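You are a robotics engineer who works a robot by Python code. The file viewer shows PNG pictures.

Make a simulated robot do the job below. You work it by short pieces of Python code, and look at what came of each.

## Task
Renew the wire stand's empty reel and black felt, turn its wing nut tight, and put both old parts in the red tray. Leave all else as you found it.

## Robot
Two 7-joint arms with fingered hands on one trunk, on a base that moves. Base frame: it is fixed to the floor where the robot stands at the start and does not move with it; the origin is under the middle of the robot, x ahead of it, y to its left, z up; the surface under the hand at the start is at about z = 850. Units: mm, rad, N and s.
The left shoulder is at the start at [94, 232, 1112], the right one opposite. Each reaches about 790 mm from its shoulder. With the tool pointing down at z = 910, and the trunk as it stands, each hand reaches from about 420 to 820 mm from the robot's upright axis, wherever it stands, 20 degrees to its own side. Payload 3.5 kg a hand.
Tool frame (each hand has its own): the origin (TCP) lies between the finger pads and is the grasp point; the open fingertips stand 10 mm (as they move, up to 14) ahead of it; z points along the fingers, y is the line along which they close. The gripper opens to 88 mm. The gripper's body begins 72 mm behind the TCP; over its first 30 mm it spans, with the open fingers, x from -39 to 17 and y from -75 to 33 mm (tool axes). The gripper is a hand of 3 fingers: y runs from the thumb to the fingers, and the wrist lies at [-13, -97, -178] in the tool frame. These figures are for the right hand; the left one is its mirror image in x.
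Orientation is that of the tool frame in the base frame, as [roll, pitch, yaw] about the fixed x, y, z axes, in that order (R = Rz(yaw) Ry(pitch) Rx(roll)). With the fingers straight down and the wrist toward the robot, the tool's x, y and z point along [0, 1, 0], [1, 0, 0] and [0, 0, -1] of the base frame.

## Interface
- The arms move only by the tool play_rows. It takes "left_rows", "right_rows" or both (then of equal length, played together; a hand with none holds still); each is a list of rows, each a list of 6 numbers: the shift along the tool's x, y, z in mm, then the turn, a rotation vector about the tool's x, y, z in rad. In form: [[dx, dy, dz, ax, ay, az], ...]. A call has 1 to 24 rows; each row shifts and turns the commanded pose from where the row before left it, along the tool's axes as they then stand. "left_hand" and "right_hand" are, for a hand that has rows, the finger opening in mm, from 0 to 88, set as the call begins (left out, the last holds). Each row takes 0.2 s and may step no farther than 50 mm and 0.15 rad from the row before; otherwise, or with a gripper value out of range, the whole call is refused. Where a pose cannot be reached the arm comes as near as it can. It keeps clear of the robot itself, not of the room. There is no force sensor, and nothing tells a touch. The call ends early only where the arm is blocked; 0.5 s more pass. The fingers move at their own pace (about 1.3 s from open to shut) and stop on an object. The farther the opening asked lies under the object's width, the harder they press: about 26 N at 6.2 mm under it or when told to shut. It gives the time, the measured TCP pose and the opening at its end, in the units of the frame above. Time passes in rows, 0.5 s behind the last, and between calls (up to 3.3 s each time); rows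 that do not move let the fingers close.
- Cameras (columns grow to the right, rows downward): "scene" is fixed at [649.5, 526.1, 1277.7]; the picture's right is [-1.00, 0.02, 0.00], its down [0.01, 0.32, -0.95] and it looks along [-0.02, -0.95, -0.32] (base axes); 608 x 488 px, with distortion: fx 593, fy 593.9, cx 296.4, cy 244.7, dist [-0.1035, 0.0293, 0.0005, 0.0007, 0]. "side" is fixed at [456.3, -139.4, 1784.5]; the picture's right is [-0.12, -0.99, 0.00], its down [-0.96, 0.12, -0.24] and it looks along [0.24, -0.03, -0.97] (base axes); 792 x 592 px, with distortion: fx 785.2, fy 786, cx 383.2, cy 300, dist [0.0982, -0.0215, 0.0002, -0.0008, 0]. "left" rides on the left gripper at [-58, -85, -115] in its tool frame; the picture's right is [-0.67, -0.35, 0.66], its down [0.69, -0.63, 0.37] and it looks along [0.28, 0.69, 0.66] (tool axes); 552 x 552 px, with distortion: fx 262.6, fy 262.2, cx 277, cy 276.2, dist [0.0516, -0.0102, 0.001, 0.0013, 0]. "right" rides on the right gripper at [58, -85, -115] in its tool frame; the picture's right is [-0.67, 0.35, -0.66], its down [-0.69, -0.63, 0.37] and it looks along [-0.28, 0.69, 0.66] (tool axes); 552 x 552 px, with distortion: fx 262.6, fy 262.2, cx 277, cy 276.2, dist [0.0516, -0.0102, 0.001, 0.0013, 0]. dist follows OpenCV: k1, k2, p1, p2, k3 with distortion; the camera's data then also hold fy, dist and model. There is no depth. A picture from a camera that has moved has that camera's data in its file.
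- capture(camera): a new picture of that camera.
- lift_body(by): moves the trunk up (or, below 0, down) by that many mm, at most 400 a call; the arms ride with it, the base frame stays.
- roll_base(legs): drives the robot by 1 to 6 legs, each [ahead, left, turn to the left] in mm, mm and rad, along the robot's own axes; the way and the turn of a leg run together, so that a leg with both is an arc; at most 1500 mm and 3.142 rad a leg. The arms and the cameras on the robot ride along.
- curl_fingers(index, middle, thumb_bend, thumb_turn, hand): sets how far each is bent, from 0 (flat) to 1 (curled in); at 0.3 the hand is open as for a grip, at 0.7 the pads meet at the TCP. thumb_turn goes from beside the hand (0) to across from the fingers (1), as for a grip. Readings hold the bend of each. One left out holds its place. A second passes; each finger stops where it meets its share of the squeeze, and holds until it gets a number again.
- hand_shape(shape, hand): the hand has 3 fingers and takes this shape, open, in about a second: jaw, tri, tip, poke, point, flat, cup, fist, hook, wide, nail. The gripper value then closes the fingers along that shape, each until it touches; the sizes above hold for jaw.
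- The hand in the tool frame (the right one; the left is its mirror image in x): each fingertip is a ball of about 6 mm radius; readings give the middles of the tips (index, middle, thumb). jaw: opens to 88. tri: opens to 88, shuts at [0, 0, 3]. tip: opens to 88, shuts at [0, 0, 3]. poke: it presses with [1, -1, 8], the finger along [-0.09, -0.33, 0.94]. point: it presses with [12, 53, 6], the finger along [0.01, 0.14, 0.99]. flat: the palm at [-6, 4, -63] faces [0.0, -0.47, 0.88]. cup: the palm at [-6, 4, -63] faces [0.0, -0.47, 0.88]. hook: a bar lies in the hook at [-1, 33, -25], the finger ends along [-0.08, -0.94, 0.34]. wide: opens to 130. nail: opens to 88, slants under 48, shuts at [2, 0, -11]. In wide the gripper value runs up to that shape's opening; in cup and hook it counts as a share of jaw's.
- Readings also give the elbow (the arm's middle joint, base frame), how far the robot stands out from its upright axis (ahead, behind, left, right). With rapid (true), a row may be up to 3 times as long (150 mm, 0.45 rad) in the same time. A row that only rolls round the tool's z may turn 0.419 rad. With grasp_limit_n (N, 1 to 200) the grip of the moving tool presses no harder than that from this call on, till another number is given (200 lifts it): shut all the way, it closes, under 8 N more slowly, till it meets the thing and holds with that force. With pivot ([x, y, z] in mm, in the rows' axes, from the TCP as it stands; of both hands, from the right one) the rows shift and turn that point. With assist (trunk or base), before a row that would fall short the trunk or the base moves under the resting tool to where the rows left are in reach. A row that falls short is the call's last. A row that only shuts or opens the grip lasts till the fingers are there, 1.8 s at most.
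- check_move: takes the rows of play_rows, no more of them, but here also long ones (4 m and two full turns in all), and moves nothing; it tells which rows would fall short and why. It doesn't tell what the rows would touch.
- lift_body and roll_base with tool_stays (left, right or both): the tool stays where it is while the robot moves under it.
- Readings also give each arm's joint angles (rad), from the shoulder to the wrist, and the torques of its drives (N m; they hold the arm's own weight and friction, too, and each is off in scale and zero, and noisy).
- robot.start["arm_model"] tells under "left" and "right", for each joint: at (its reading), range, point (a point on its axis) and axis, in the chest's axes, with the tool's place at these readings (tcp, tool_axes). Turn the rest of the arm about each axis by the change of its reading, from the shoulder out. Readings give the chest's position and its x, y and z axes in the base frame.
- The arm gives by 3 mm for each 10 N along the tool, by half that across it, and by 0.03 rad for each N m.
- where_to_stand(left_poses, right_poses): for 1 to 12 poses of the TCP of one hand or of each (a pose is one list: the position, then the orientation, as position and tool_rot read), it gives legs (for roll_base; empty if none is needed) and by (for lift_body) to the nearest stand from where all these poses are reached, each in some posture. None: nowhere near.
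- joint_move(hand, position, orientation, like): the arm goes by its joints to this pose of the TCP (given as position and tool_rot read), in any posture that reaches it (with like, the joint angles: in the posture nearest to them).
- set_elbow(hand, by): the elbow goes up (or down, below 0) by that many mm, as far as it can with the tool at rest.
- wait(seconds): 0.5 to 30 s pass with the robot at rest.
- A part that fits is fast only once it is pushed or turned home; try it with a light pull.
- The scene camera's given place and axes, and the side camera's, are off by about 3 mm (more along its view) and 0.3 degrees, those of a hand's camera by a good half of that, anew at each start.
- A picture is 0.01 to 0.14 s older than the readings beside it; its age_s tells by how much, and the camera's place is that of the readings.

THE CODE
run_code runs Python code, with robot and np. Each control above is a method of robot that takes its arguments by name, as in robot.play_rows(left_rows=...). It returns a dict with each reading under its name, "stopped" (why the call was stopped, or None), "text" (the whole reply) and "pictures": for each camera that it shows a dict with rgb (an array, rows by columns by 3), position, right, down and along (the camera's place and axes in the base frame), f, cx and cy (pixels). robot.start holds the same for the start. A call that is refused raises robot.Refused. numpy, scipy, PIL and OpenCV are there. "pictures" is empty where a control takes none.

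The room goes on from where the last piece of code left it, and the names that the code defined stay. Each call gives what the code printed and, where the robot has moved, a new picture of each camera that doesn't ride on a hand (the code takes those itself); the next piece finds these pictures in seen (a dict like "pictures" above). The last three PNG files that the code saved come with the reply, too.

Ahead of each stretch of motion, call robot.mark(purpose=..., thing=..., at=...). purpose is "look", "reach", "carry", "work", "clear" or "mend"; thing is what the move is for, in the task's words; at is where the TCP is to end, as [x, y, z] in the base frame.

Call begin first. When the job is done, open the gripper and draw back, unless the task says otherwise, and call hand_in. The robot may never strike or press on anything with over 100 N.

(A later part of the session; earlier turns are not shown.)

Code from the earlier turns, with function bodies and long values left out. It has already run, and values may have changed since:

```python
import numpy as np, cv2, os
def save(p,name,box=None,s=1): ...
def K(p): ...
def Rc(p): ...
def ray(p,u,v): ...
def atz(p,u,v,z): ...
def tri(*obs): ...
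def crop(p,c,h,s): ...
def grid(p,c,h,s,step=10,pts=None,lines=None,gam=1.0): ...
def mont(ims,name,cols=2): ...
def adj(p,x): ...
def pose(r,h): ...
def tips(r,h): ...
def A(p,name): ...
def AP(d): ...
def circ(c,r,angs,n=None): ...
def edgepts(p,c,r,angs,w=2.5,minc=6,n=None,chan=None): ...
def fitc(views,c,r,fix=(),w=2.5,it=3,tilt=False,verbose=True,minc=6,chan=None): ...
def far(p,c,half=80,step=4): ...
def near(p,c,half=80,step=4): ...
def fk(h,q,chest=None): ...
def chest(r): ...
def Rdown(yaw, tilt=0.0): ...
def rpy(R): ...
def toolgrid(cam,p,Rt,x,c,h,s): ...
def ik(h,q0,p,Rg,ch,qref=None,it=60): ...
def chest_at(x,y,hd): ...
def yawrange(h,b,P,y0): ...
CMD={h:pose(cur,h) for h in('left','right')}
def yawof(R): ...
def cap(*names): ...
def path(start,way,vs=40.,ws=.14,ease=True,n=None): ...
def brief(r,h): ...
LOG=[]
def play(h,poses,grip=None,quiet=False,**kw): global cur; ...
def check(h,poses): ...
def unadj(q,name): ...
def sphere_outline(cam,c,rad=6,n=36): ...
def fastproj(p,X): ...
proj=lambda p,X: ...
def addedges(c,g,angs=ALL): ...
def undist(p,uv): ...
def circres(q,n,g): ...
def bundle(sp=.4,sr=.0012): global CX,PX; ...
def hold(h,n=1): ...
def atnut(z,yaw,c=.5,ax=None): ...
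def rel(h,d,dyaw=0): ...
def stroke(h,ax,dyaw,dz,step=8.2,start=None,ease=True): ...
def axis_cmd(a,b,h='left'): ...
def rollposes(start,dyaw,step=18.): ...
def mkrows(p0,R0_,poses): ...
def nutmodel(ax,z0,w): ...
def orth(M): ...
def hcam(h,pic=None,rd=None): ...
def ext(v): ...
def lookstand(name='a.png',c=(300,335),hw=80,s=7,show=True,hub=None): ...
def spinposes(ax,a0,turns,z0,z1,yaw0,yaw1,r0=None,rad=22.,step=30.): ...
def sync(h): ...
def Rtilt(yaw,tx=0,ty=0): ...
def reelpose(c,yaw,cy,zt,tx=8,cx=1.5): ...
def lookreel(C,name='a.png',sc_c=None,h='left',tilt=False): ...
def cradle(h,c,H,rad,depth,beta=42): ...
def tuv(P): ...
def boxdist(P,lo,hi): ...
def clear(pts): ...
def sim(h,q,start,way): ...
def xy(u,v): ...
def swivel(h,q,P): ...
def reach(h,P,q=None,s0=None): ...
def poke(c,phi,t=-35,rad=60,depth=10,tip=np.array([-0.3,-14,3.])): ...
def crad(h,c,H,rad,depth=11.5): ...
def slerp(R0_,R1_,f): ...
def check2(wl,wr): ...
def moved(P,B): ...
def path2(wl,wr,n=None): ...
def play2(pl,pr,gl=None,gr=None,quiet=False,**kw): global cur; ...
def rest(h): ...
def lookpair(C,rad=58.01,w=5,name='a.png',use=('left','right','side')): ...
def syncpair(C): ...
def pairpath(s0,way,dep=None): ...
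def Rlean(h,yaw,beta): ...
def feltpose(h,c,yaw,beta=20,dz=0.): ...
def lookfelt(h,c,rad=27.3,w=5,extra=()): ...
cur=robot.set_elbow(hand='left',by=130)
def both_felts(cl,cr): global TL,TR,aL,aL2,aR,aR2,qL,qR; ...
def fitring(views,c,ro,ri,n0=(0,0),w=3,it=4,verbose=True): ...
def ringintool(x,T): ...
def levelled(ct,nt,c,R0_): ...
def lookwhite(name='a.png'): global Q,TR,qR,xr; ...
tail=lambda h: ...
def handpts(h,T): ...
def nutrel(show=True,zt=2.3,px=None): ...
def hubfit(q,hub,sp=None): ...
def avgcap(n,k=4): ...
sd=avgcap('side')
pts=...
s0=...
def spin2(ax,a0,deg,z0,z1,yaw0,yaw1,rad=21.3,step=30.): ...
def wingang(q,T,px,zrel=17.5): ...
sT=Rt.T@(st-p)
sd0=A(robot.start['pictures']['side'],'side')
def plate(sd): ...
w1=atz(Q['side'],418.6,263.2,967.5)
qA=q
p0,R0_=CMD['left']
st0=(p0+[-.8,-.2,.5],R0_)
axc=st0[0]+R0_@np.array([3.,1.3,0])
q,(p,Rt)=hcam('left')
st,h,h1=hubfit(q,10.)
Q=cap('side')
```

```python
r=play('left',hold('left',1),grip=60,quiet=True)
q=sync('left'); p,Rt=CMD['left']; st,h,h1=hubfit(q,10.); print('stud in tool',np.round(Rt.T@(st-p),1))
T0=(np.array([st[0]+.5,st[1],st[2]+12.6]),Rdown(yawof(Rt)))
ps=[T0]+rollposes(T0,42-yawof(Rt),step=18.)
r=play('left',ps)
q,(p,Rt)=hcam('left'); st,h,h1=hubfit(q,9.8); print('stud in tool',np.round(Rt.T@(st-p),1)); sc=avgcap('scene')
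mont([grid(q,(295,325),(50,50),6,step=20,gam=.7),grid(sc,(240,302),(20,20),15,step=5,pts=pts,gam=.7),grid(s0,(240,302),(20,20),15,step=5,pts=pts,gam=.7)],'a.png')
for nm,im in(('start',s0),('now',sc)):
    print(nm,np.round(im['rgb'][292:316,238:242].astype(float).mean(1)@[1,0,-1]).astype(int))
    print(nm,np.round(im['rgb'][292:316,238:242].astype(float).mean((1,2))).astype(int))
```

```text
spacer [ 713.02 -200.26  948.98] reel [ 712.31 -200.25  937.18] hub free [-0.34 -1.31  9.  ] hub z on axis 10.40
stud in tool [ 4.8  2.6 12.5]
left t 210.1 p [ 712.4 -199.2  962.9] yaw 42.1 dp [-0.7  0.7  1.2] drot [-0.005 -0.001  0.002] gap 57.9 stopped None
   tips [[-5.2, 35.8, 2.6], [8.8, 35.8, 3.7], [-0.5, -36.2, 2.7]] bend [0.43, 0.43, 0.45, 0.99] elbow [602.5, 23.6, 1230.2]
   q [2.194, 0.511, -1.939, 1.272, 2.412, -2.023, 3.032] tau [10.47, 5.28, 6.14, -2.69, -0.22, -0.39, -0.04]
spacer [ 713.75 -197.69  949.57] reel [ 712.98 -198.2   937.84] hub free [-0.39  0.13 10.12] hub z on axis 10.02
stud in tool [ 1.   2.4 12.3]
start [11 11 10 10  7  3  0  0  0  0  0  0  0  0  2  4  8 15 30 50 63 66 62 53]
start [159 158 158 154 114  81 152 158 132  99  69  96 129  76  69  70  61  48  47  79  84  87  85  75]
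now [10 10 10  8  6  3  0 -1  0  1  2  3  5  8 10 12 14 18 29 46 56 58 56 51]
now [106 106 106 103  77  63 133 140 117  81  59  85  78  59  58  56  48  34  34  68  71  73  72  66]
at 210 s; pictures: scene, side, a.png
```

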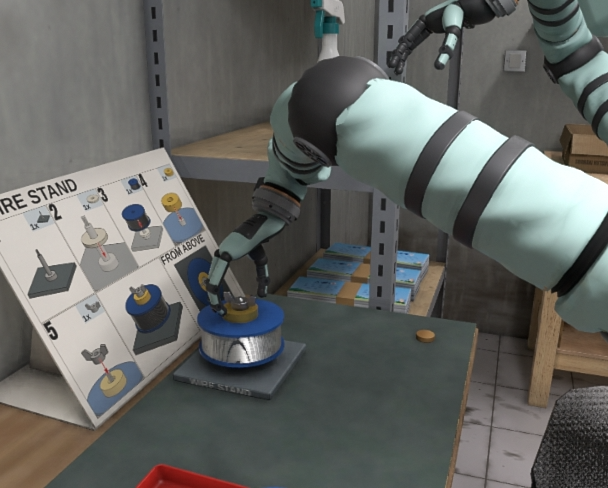

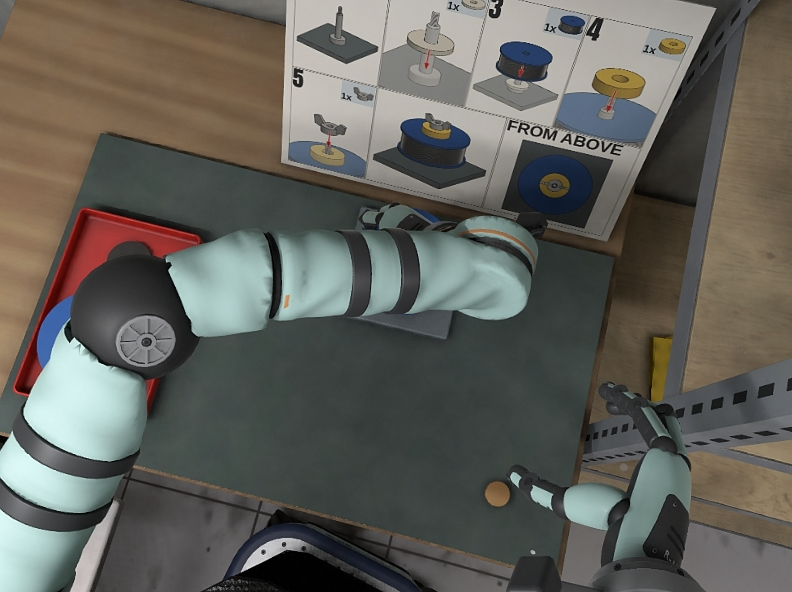

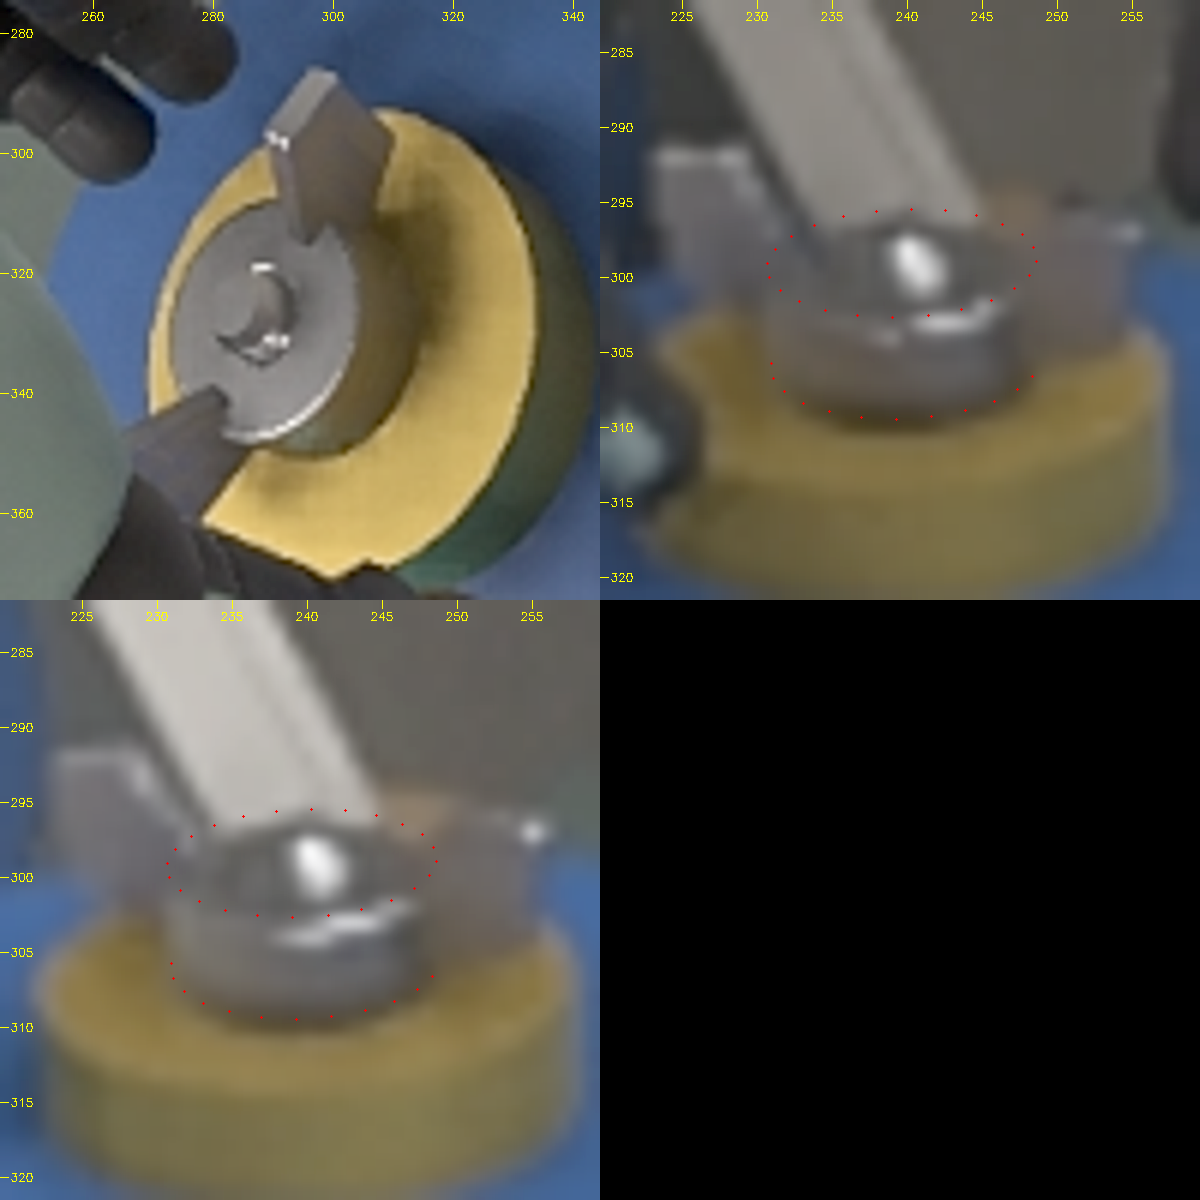

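```python
qOpen=q; TOpen=(p,Rt)
p0,R0_=CMD['left']
r=play('left',[(p0+R0_@np.array([-.8,1.2,-.2]),R0_)]*5,grip=14,quiet=True)
qA,TA=hcam('left'); st,h,h1=hubfit(qA,9.8); sT=TA[1].T@(st-TA[0]); print('stud in tool',np.round(sT,1),cur['left_fingertips'],cur['left_joint torques'] if 'left_joint torques' in cur else '')
axc=CMD['left'][0]+CMD['left'][1]@np.array([sT[0],sT[1],0])
r=play('left',stroke('left',axc,-30,0,step=6))
q,(p,Rt)=hcam('left'); st,h,h1=hubfit(q,9.8); print('stud in tool',np.round(Rt.T@(st-p),1)); Q=cap('side','scene'); print(plate(Q['side']))
mont([grid(qA,(295,325),(42,42),7,step=20,gam=.7),grid(q,(295,325),(42,42),7,step=20,gam=.7),grid(Q['scene'],(240,302),(21,21),14,step=5,pts=pts,gam=.7)],'a.png')
```

```text
spacer [ 713.69 -197.96  948.61] reel [ 712.99 -198.38  936.71] hub free [-1.55 -0.13 10.23] hub z on axis 10.33
stud in tool [ 2.   0.9 12.1] [[-5.1, 12.7, 3.2], [10.2, 12.5, 3.2], [-0.7, -15.0, 1.6]] [11.35, 6.66, 5.71, -2.84, 0.05, -0.44, -0.03]
left t 213.3 p [ 713.2 -199.4  962.4] yaw 11.7 dp [-0.2  0.3  0.5] drot [-0.004 -0.005 -0.005] gap 16.1 stopped None
   tips [[-5.1, 13.1, 3.7], [10.2, 12.5, 3.2], [-1.1, -15.2, 2.3]] bend [0.63, 0.63, 0.61, 1.0] elbow [632.9, 72.0, 1224.4]
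   q [2.121, 0.705, -1.775, 1.573, 1.983, -1.836, 2.646] tau [10.07, 4.96, 7.22, -2.02, 0.11, -0.46, -0.12]
spacer [ 714.01 -198.49  948.54] reel [ 713.15 -198.89  936.68] hub free [-1.93 -0.74 11.27] hub z on axis 9.48
stud in tool [ 1.4  0.8 12.8]
[(np.float64(7.0), np.float64(7.0), 0.23), (np.float64(7.0), np.float64(7.0), 0.58), (np.float64(0.0), np.float64(0.0), 0.96)]
at 213 s; pictures: scene, side, a.png
```

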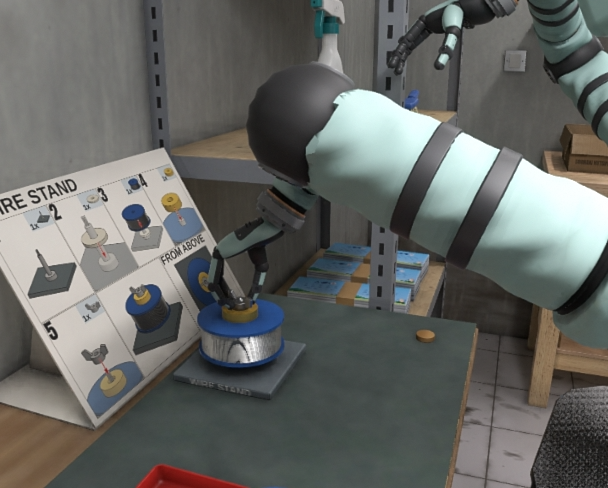

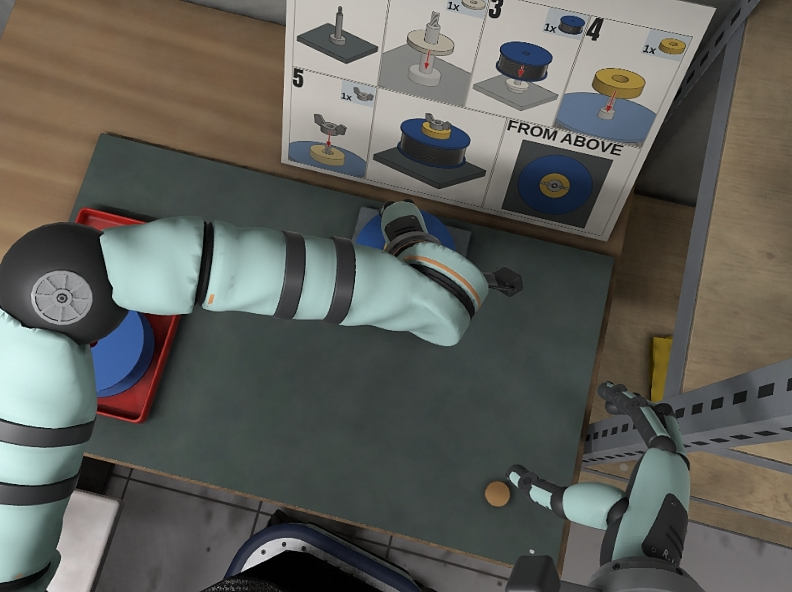

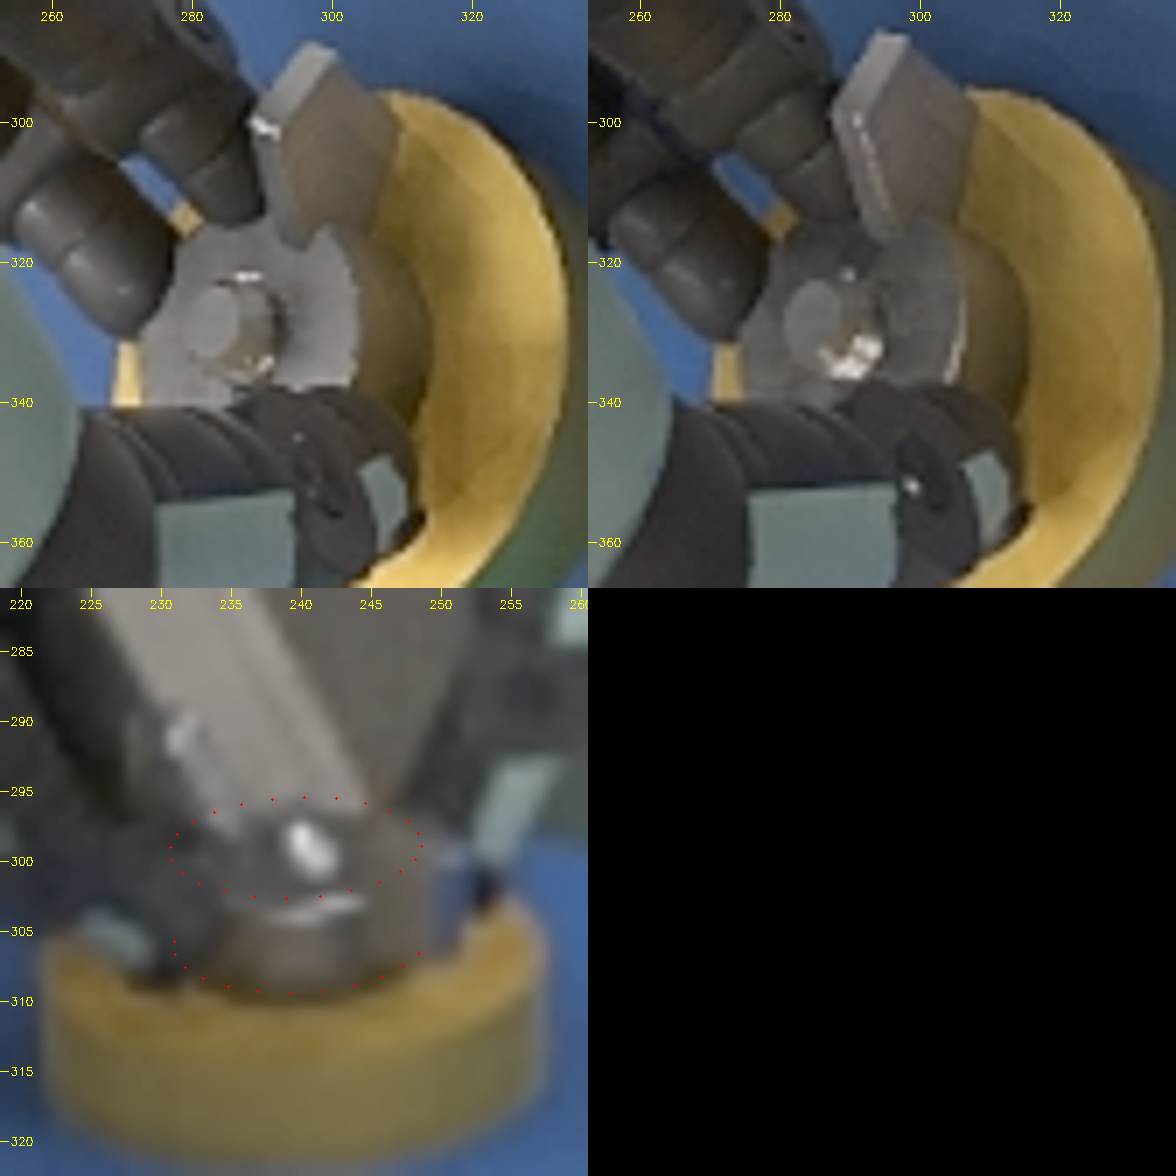

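```python
def turnstep(d,name='a.png'):
    global qA,q,p,Rt,Q
    qA=q
    axc=CMD['left'][0]+CMD['left'][1]@np.array([sT[0],sT[1],0])
    r=play('left',stroke('left',axc,d,d/360*1.25,step=7))
    q,(p,Rt)=hcam('left'); st,h,h1=hubfit(q,9.7); print('stud in tool',np.round(Rt.T@(st-p),1)); Q=cap('side','scene'); print(np.array(plate(Q['side']),float).tolist())
    mont([grid(qA,(295,325),(42,42),7,step=20,gam=.7),grid(q,(295,325),(42,42),7,step=20,gam=.7),grid(Q['scene'],(240,302),(21,21),14,step=5,pts=pts,gam=.7),grid(Q['side'],(405,250),(42,42),7,step=10,gam=.7)],name)
turnstep(-48)
```

```text
left t 215.4 p [ 714.1 -200.1  961. ] yaw -36.0 dp [ 2.2 -1.4 -0.7] drot [-0.004 -0.008 -0.   ] gap 16.7 stopped None
   tips [[-5.0, 14.0, 4.2], [9.3, 13.2, 2.8], [-1.1, -15.2, 2.3]] bend [0.63, 0.63, 0.61, 1.0] elbow [668.8, 154.7, 1182.9]
   q [1.892, 0.969, -1.51, 1.803, 1.553, -1.403, 1.73] tau [8.87, 5.01, 7.58, -0.89, 0.29, -0.29, -0.14]
spacer [ 715.   -198.87  949.16] reel [ 714.37 -199.24  936.79] hub free [-4.39  0.53 14.1 ] hub z on axis 9.41
stud in tool [ 1.6  0.8 12.2]
[[-0.62, 1.12, 0.62], [-0.12, -0.12, 1.0], [-0.12, 0.0, 0.98]]
at 215 s; pictures: scene, side, a.png
```

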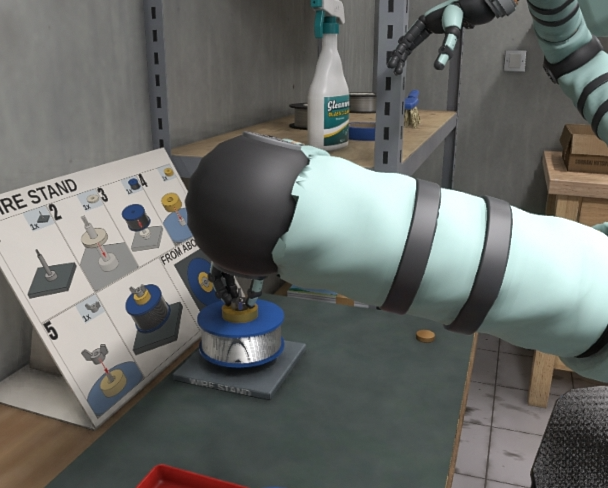

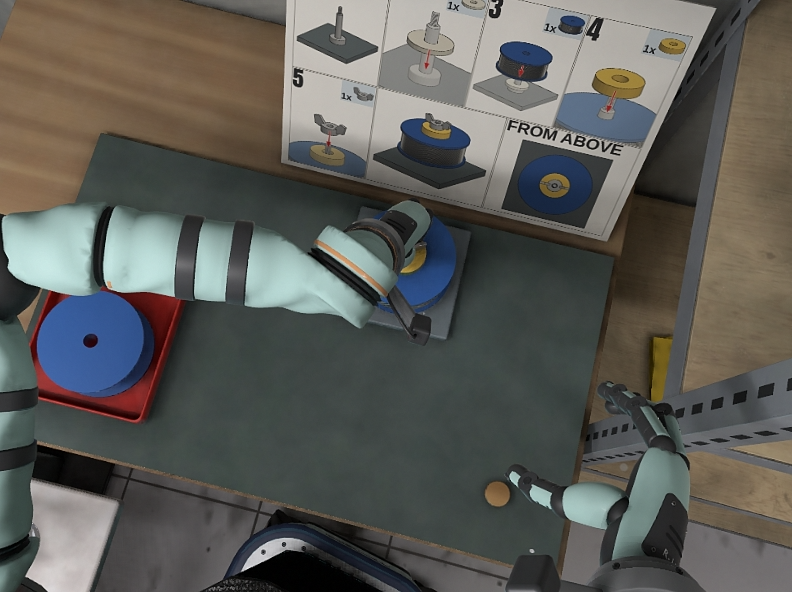

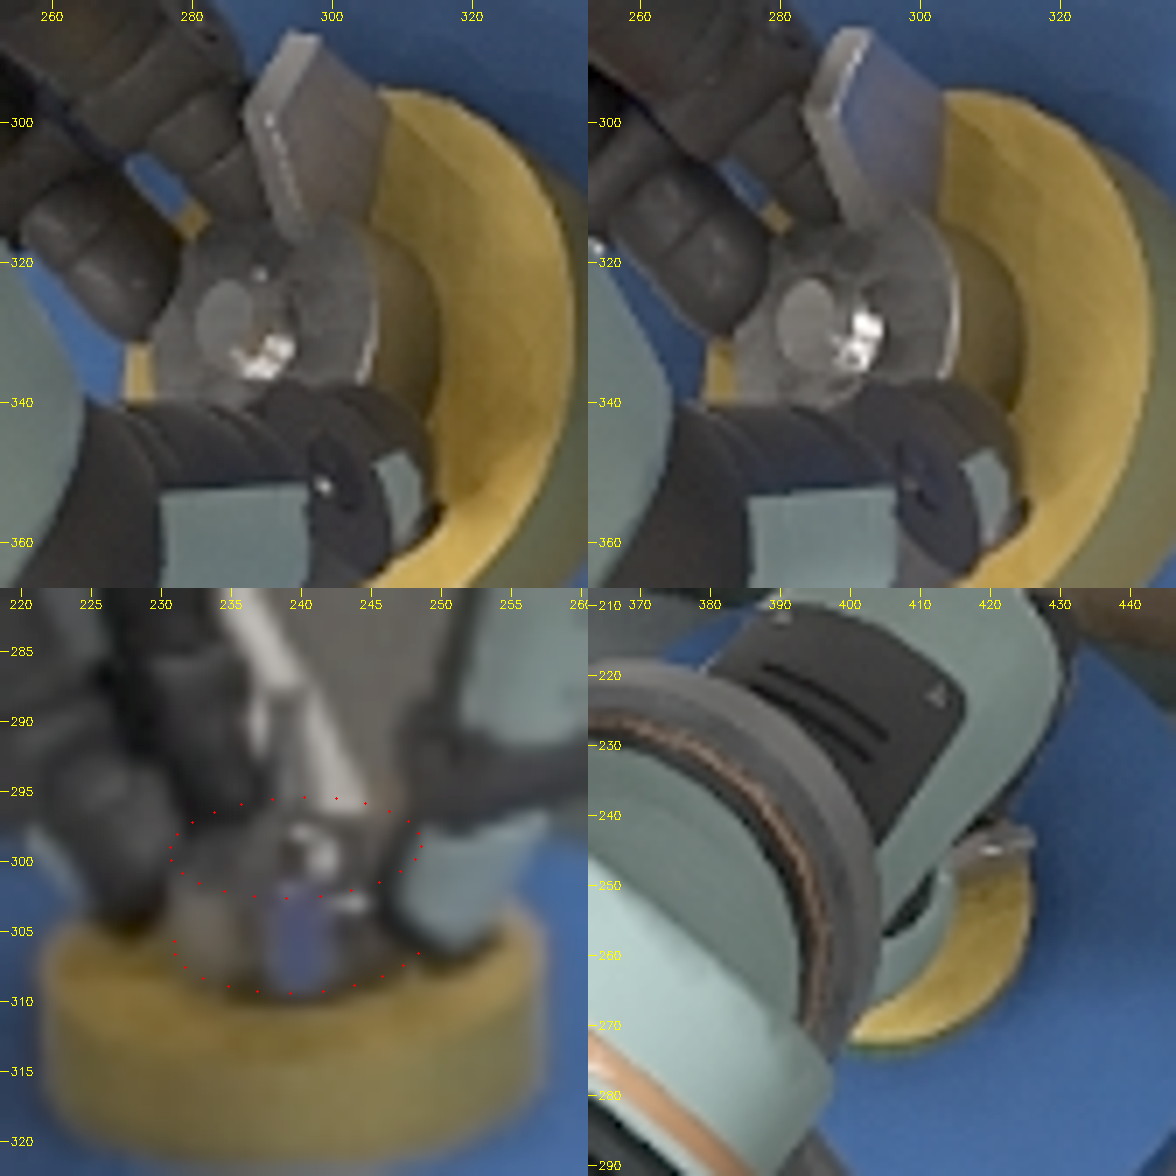

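```python
turnstep(-35)
```

```text
left t 217.1 p [ 715. -197.  962.] yaw -70.6 dp [3.3 0.4 0.4] drot [-0.005 -0.003  0.007] gap 15.5 stopped None
   tips [[-4.7, 14.5, 4.4], [9.0, 11.8, 3.6], [1.5, -13.3, 1.8]] bend [0.61, 0.64, 0.62, 1.0] elbow [673.9, 187.9, 1151.7]
   q [1.73, 1.056, -1.339, 1.733, 1.719, -1.087, 0.789] tau [9.14, 2.55, 8.39, 0.67, 1.11, 0.4, -0.09]
spacer [ 715.1  -199.41  949.03] reel [ 714.21 -199.64  936.98] hub free [ 6.48 -5.35 -0.34] hub z on axis 9.88
stud in tool [-0.6  1.7 12.4]
[[1.38, 5.62, 0.33], [-0.25, 0.0, 0.99], [-0.12, 0.12, 0.99]]
at 217 s; pictures: scene, side, a.png
```

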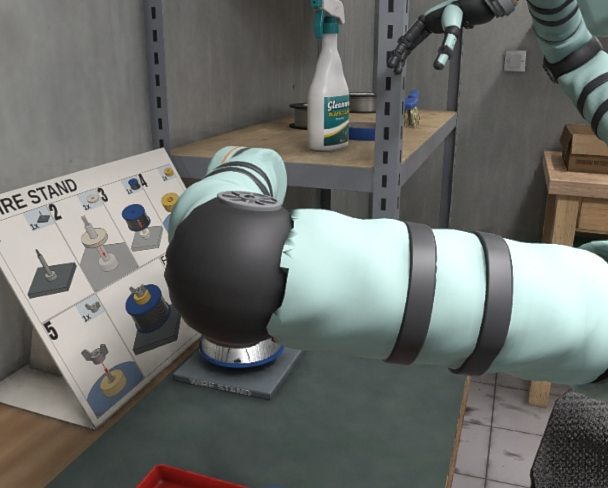

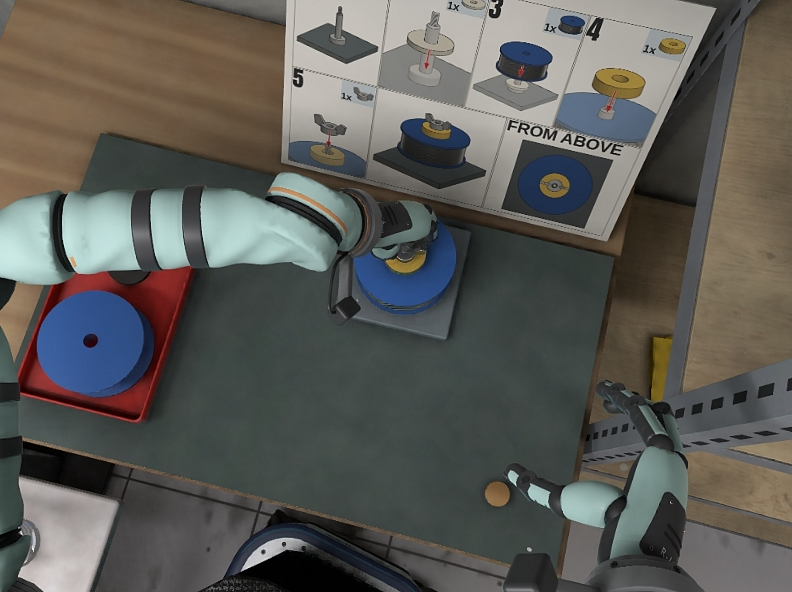

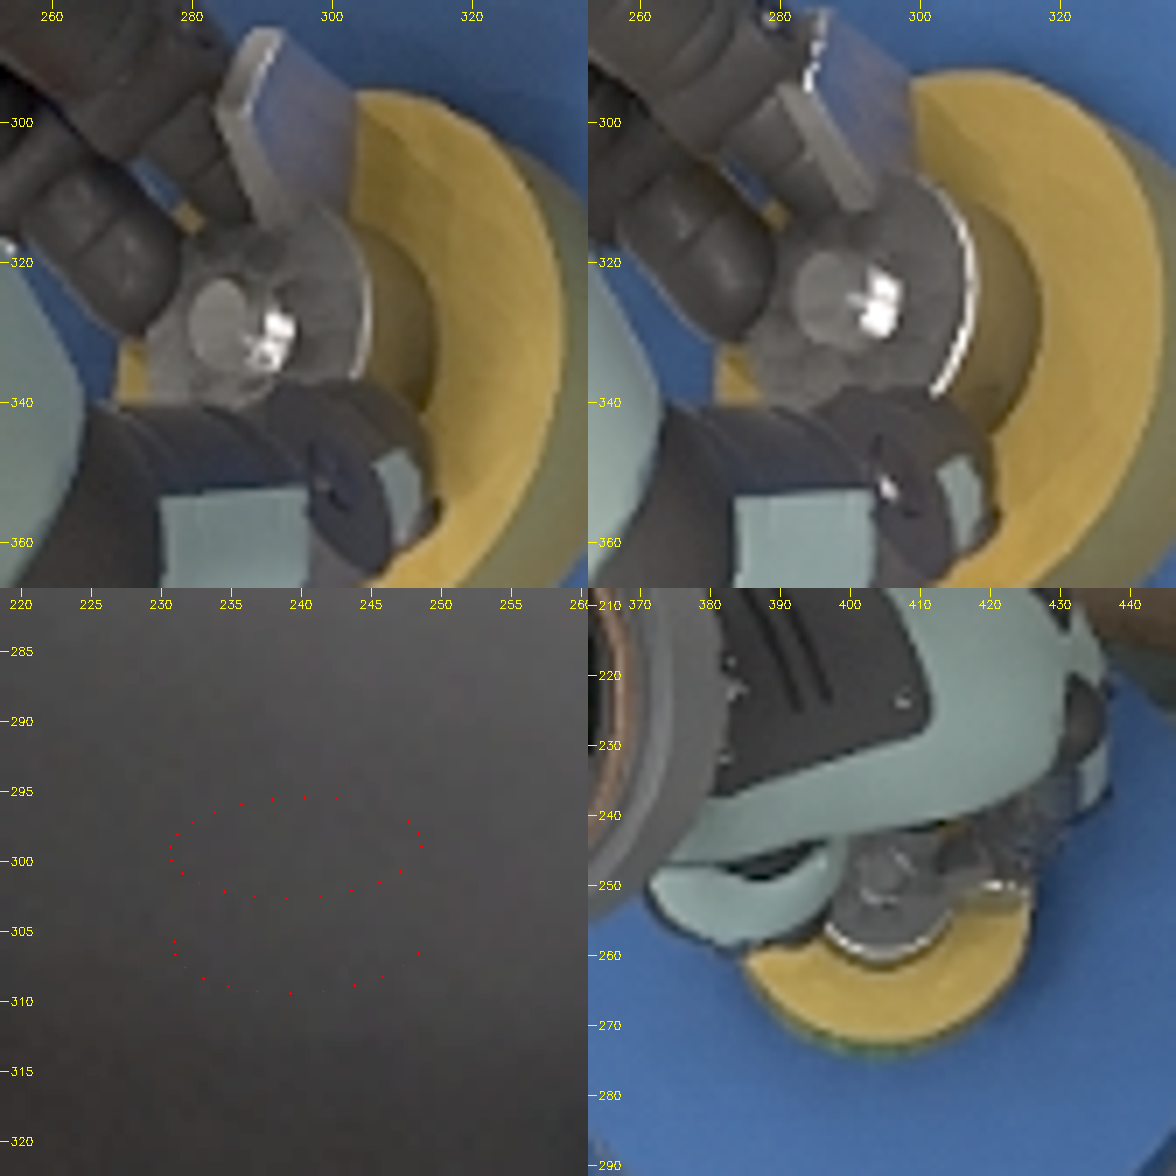

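```python
QA=Q
turnstep(-20)
mont([grid(qA,(295,325),(42,42),7,step=20,gam=.7),grid(q,(295,325),(42,42),7,step=20,gam=.7),grid(QA['side'],(410,250),(28,28),10,step=10,gam=.7),grid(Q['side'],(410,250),(28,28),10,step=10,gam=.7)],'a.png')
```

```text
left t 218.4 p [ 715.8 -196.   961.4] yaw -90.6 dp [ 3.9  0.7 -0.1] drot [-0.008 -0.006  0.007] gap 15.2 stopped None
   tips [[-3.6, 16.2, 3.4], [9.0, 11.8, 3.6], [-2.7, -13.1, 2.8]] bend [0.61, 0.65, 0.62, 1.0] elbow [676.3, 190.0, 1135.2]
   q [1.658, 1.037, -1.241, 1.609, 2.014, -1.1, 0.209] tau [9.46, 2.54, 8.31, 2.33, 1.89, -0.22, -0.07]
spacer [ 714.55 -199.99  948.85] reel [ 713.65 -200.22  936.8 ] hub free [ 1.74 -2.73  6.6 ] hub z on axis 10.48
stud in tool [-2.   2.4 12.6]
[[-0.12, 0.0, 0.99], [-0.25, 0.0, 0.99], [0.0, 0.12, 0.99]]
at 218 s; pictures: scene, side, a.png
```

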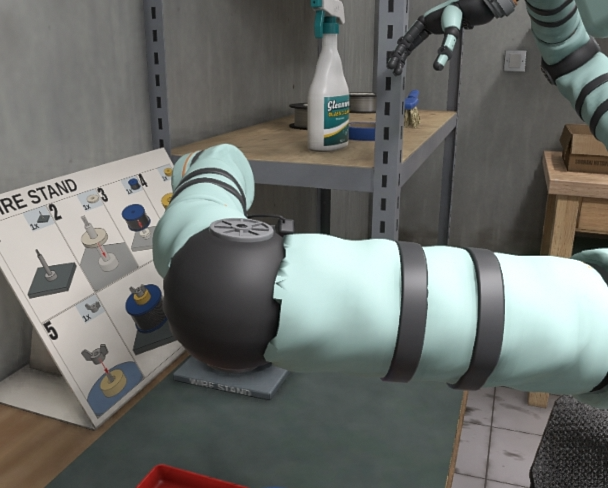

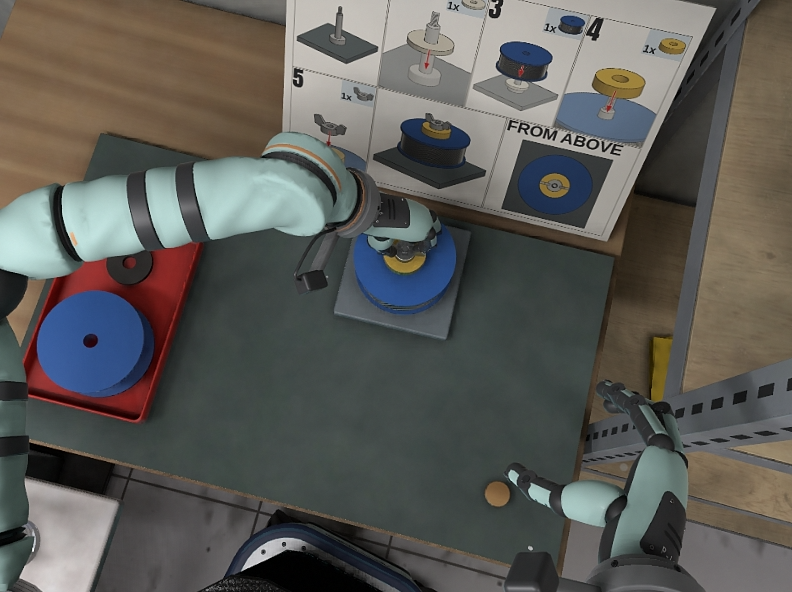

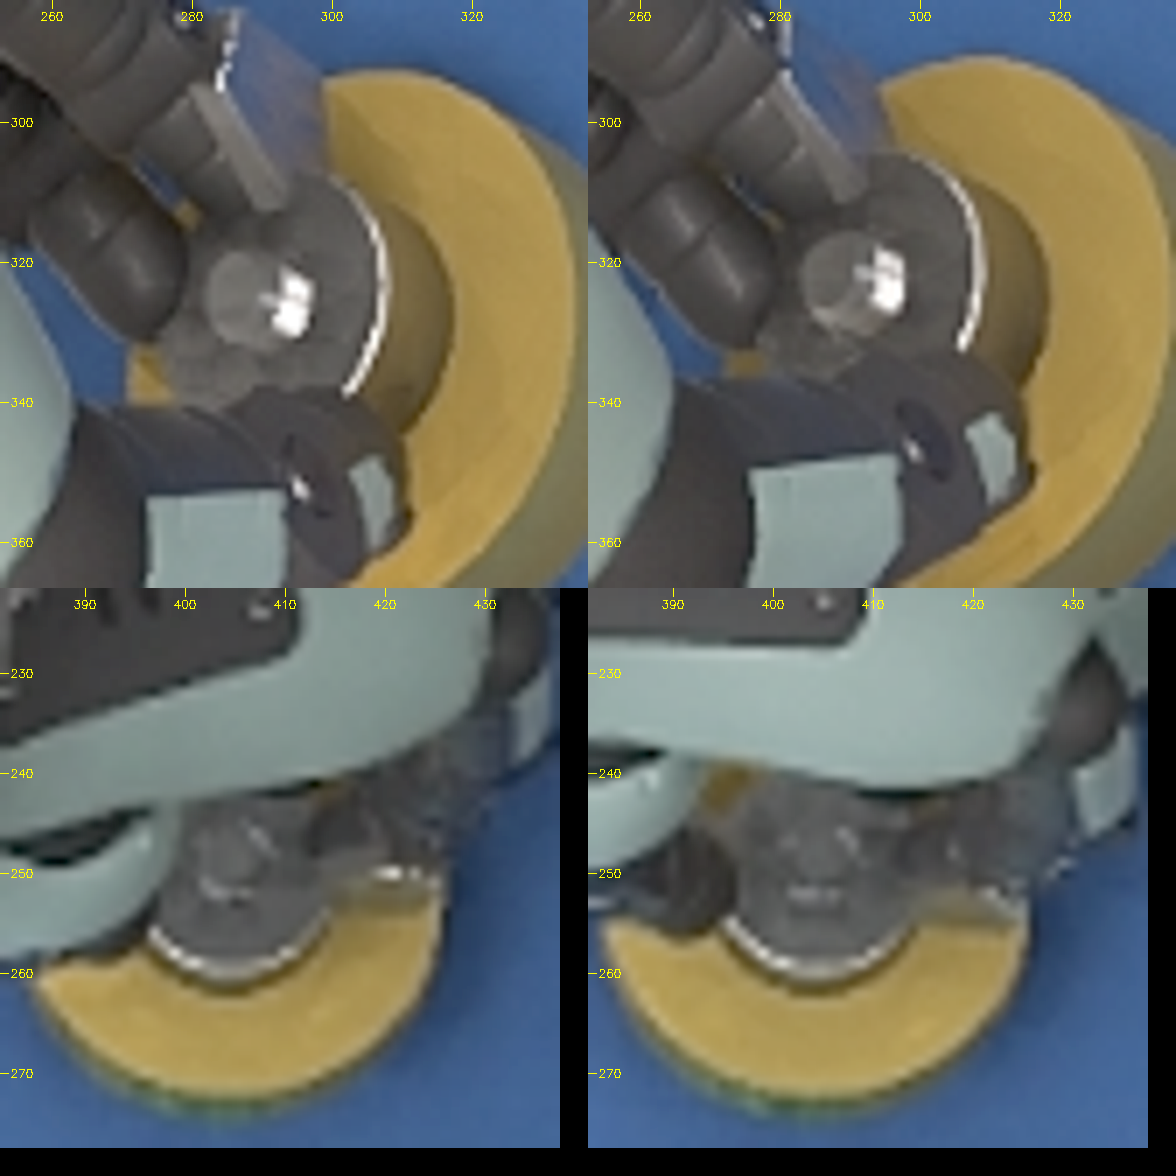

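```python
L=[(i,l) for i,l in enumerate(LOG) if 'left_joint torques' in l][-22:]
def JT(l):
    t,T,pts,ax=fk('left',np.array(l['left_joint angles']),chest(l)); c=np.array([713.3,-199.4,962.])
    return np.hstack([np.cross(ax,(c-pts)/1000.),ax]),yawof(T)
for i,l in L: print(i,round(JT(l)[1],1),l['left_joint torques'],l.get('left_opening'))
ref=np.mean([l['left_joint torques'] for i,l in L if -92<JT(l)[1]<-82 and i<L[-1][0]],axis=0); print(ref)
J,_=JT(L[-1][1]); dt=np.array(L[-1][1]['left_joint torques'])-ref
W=np.diag(1/np.array([.5,.5,.5,.3,.15,.12,.04])); w=np.linalg.lstsq(W@J,W@dt,rcond=None)[0]; cov=np.linalg.inv((W@J).T@(W@J))
print('wrench',np.round(w,2),'+-',np.round(np.sqrt(np.diag(cov)),2))
J4=J[:,[0,1,2,5]]; w=np.linalg.lstsq(W@J4,W@dt,rcond=None)[0]; cov=np.linalg.inv((W@J4).T@(W@J4)); print('F,Mz',np.round(w,2),'+-',np.round(np.sqrt(np.diag(cov)),2))
```

```text
67 30.1 [8.99, 6.11, 3.75, -2.13, 0.4, -0.29, -0.12] None
68 -142.1 [11.69, 8.82, 7.3, -1.19, -0.85, -0.2, -0.13] None
69 -142.2 [12.68, 9.54, 8.86, -1.02, -0.14, 0.01, -0.06] None
70 -142.1 [11.27, 4.82, 7.36, -0.02, 0.53, 0.18, 0.08] None
71 -45.8 [10.08, 5.89, 8.56, -1.49, -0.48, 0.01, 0.03] None
72 23.4 [10.23, 6.11, 6.49, -2.11, -0.27, -0.26, -0.01] None
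73 23.3 [10.57, 5.83, 6.53, -2.64, -0.12, -0.32, 0.02] None
74 23.4 [10.24, 5.15, 6.04, -2.31, 0.01, -0.32, -0.01] None
75 -88.6 [9.61, 6.46, 9.1, -1.46, -0.2, -0.41, -0.06] None
76 -143.6 [11.63, 8.65, 6.86, -1.18, -0.71, -0.49, -0.1] None
77 -143.2 [11.67, 4.99, 7.57, -0.1, 0.54, 0.15, -0.04] None
78 44.2 [10.33, 5.62, 5.5, -2.77, -0.23, -0.44, -0.04] None
79 43.9 [11.11, 6.22, 5.27, -2.52, 0.08, -0.46, 0.02] None
80 -84.1 [8.8, 7.14, 7.52, -1.32, -0.01, -0.79, -0.11] None
81 -143.9 [11.85, 7.87, 7.66, -0.5, 0.02, -0.51, 0.03] None
82 -143.9 [11.37, 5.42, 7.53, 0.09, 0.55, 0.13, 0.0] None
83 42.0 [10.47, 5.28, 6.14, -2.69, -0.22, -0.39, -0.04] None
84 41.8 [11.35, 6.66, 5.71, -2.84, 0.05, -0.44, -0.03] None
85 11.7 [10.07, 4.96, 7.22, -2.02, 0.11, -0.46, -0.12] None
86 -36.0 [8.87, 5.01, 7.58, -0.89, 0.29, -0.29, -0.14] None
87 -70.5 [9.14, 2.55, 8.39, 0.67, 1.11, 0.4, -0.09] None
88 -90.6 [9.46, 2.54, 8.31, 2.33, 1.89, -0.22, -0.07] None
[ 9.205  6.8    8.31  -1.39  -0.105 -0.6   -0.085]
wrench [-7.88 -1.03  0.6   0.38  0.54 -0.68] +- [1.31 1.95 0.98 0.42 0.31 0.22]
F,Mz [-9.89  0.51  0.21 -0.31] +- [0.55 0.98 0.88 0.05]
at 218 s; pictures: none, as the robot has not moved
```

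```python
QA=Q
turnstep(-15)
J,_=JT(cur); dt=np.array(cur['left_joint torques'])-ref; J4=J[:,[0,1,2,5]]; print('F,Mz',np.round(np.linalg.lstsq(W@J4,W@dt,rcond=None)[0],2))
mont([grid(qA,(295,320),(42,42),7,step=20,gam=.7),grid(q,(295,320),(42,42),7,step=20,gam=.7),grid(QA['side'],(410,250),(28,28),10,step=10,gam=.7),grid(Q['side'],(410,250),(28,28),10,step=10,gam=.7)],'a.png')
```

```text
left t 219.7 p [ 716.5 -196.8  962.4] yaw -105.6 dp [ 4.3 -0.6  0.9] drot [-0.005 -0.005  0.006] gap 12.6 stopped None
   tips [[-3.0, 16.2, 5.0], [10.4, 12.2, 3.6], [-4.2, -14.5, 1.9]] bend [0.59, 0.65, 0.63, 0.99] elbow [679.3, 175.9, 1119.9]
   q [1.613, 0.977, -1.154, 1.477, 2.236, -1.25, -0.136] tau [8.79, 3.85, 6.09, 2.63, 2.0, -1.03, 0.0]
spacer [ 713.45 -200.1   948.11] reel [ 712.54 -200.    936.61] hub free [ 0.78 -1.75  8.11] hub z on axis 10.25
stud in tool [-2.7  2.8 13.5]
[[-0.12, 0.0, 0.99], [-0.25, 0.0, 0.99], [-0.12, 0.12, 0.99]]
F,Mz [-11.01   4.51  -0.6   -0.28]
at 220 s; pictures: scene, side, a.png
```

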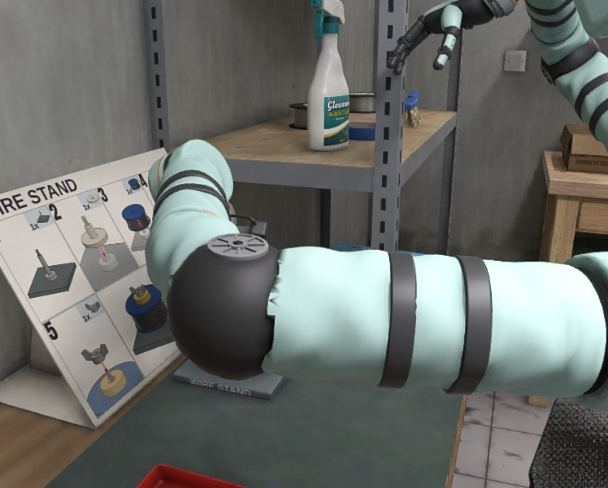

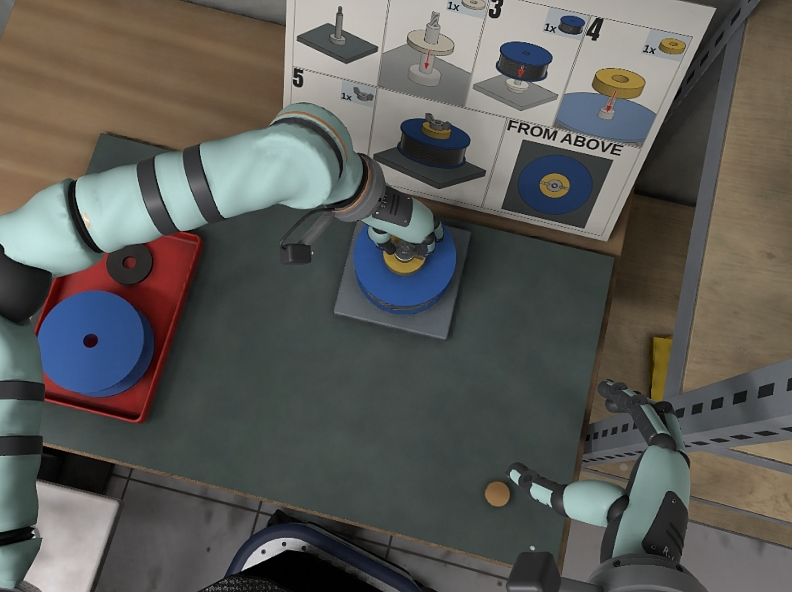

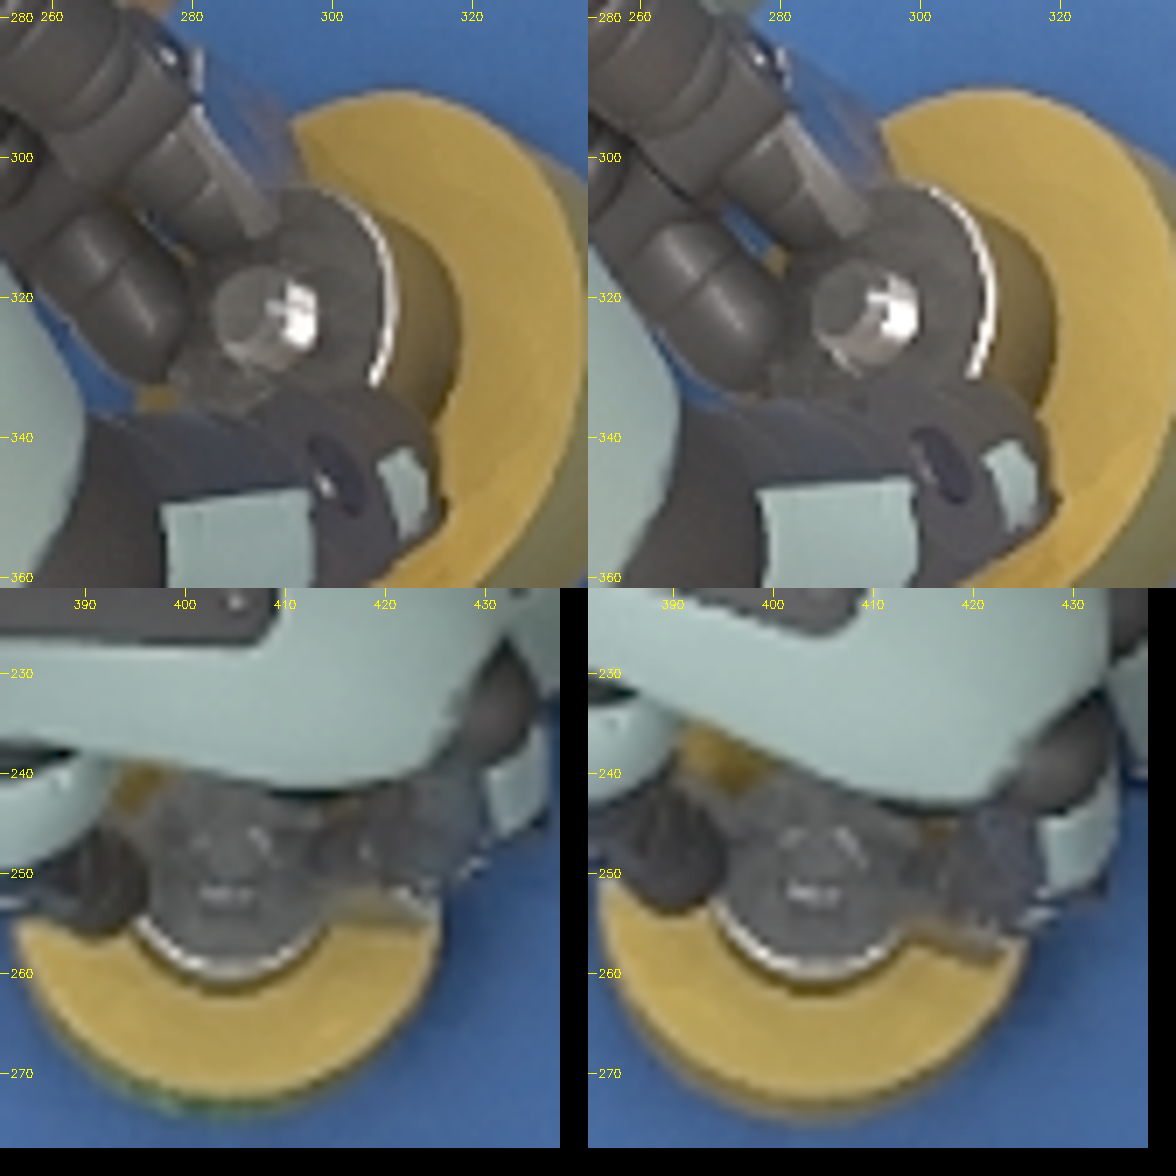

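```python
QA=Q
turnstep(-36)
ref2=np.mean([LOG[i]['left_joint torques'] for i in (70,77,82)],axis=0)
J,_=JT(cur); dt=np.array(cur['left_joint torques'])-ref2; J4=J[:,[0,1,2,5]]; print('F,Mz',np.round(np.linalg.lstsq(W@J4,W@dt,rcond=None)[0],2),np.round(np.linalg.lstsq(W@J,W@dt,rcond=None)[0],2))
mont([grid(qA,(295,320),(42,42),7,step=20,gam=.7),grid(q,(295,320),(42,42),7,step=20,gam=.7),grid(QA['side'],(410,250),(28,28),10,step=10,gam=.7),grid(Q['side'],(410,250),(28,28),10,step=10,gam=.7)],'a.png')
```

```text
left t 221.6 p [ 717.  -199.4  963. ] yaw -140.9 dp [ 3.7 -3.9  1.7] drot [-0.006 -0.002  0.02 ] gap 13.4 stopped None
   tips [[-2.0, 17.2, 4.1], [10.2, 12.1, 4.2], [-8.8, -14.0, 2.8]] bend [0.58, 0.64, 0.64, 0.96] elbow [670.8, 113.9, 1104.1]
   q [1.625, 0.766, -1.058, 1.082, 2.644, -1.798, -0.658] tau [9.09, 4.15, 4.01, 2.73, 1.69, -2.3, 0.03]
spacer [ 712.51 -199.39  949.  ] reel [ 711.74 -199.44  937.18] hub free [ 0.15 -1.29  9.05] hub z on axis 10.83
stud in tool [-3.5  3.1 13.2]
[[-0.38, 0.12, 0.99], [-0.5, 0.5, 0.99], [-0.25, 0.38, 0.98]]
F,Mz [-10.8   14.99  -1.5   -0.64] [-7.69 10.85 -0.68  0.88  0.49 -1.2 ]
at 222 s; pictures: scene, side, a.png
```

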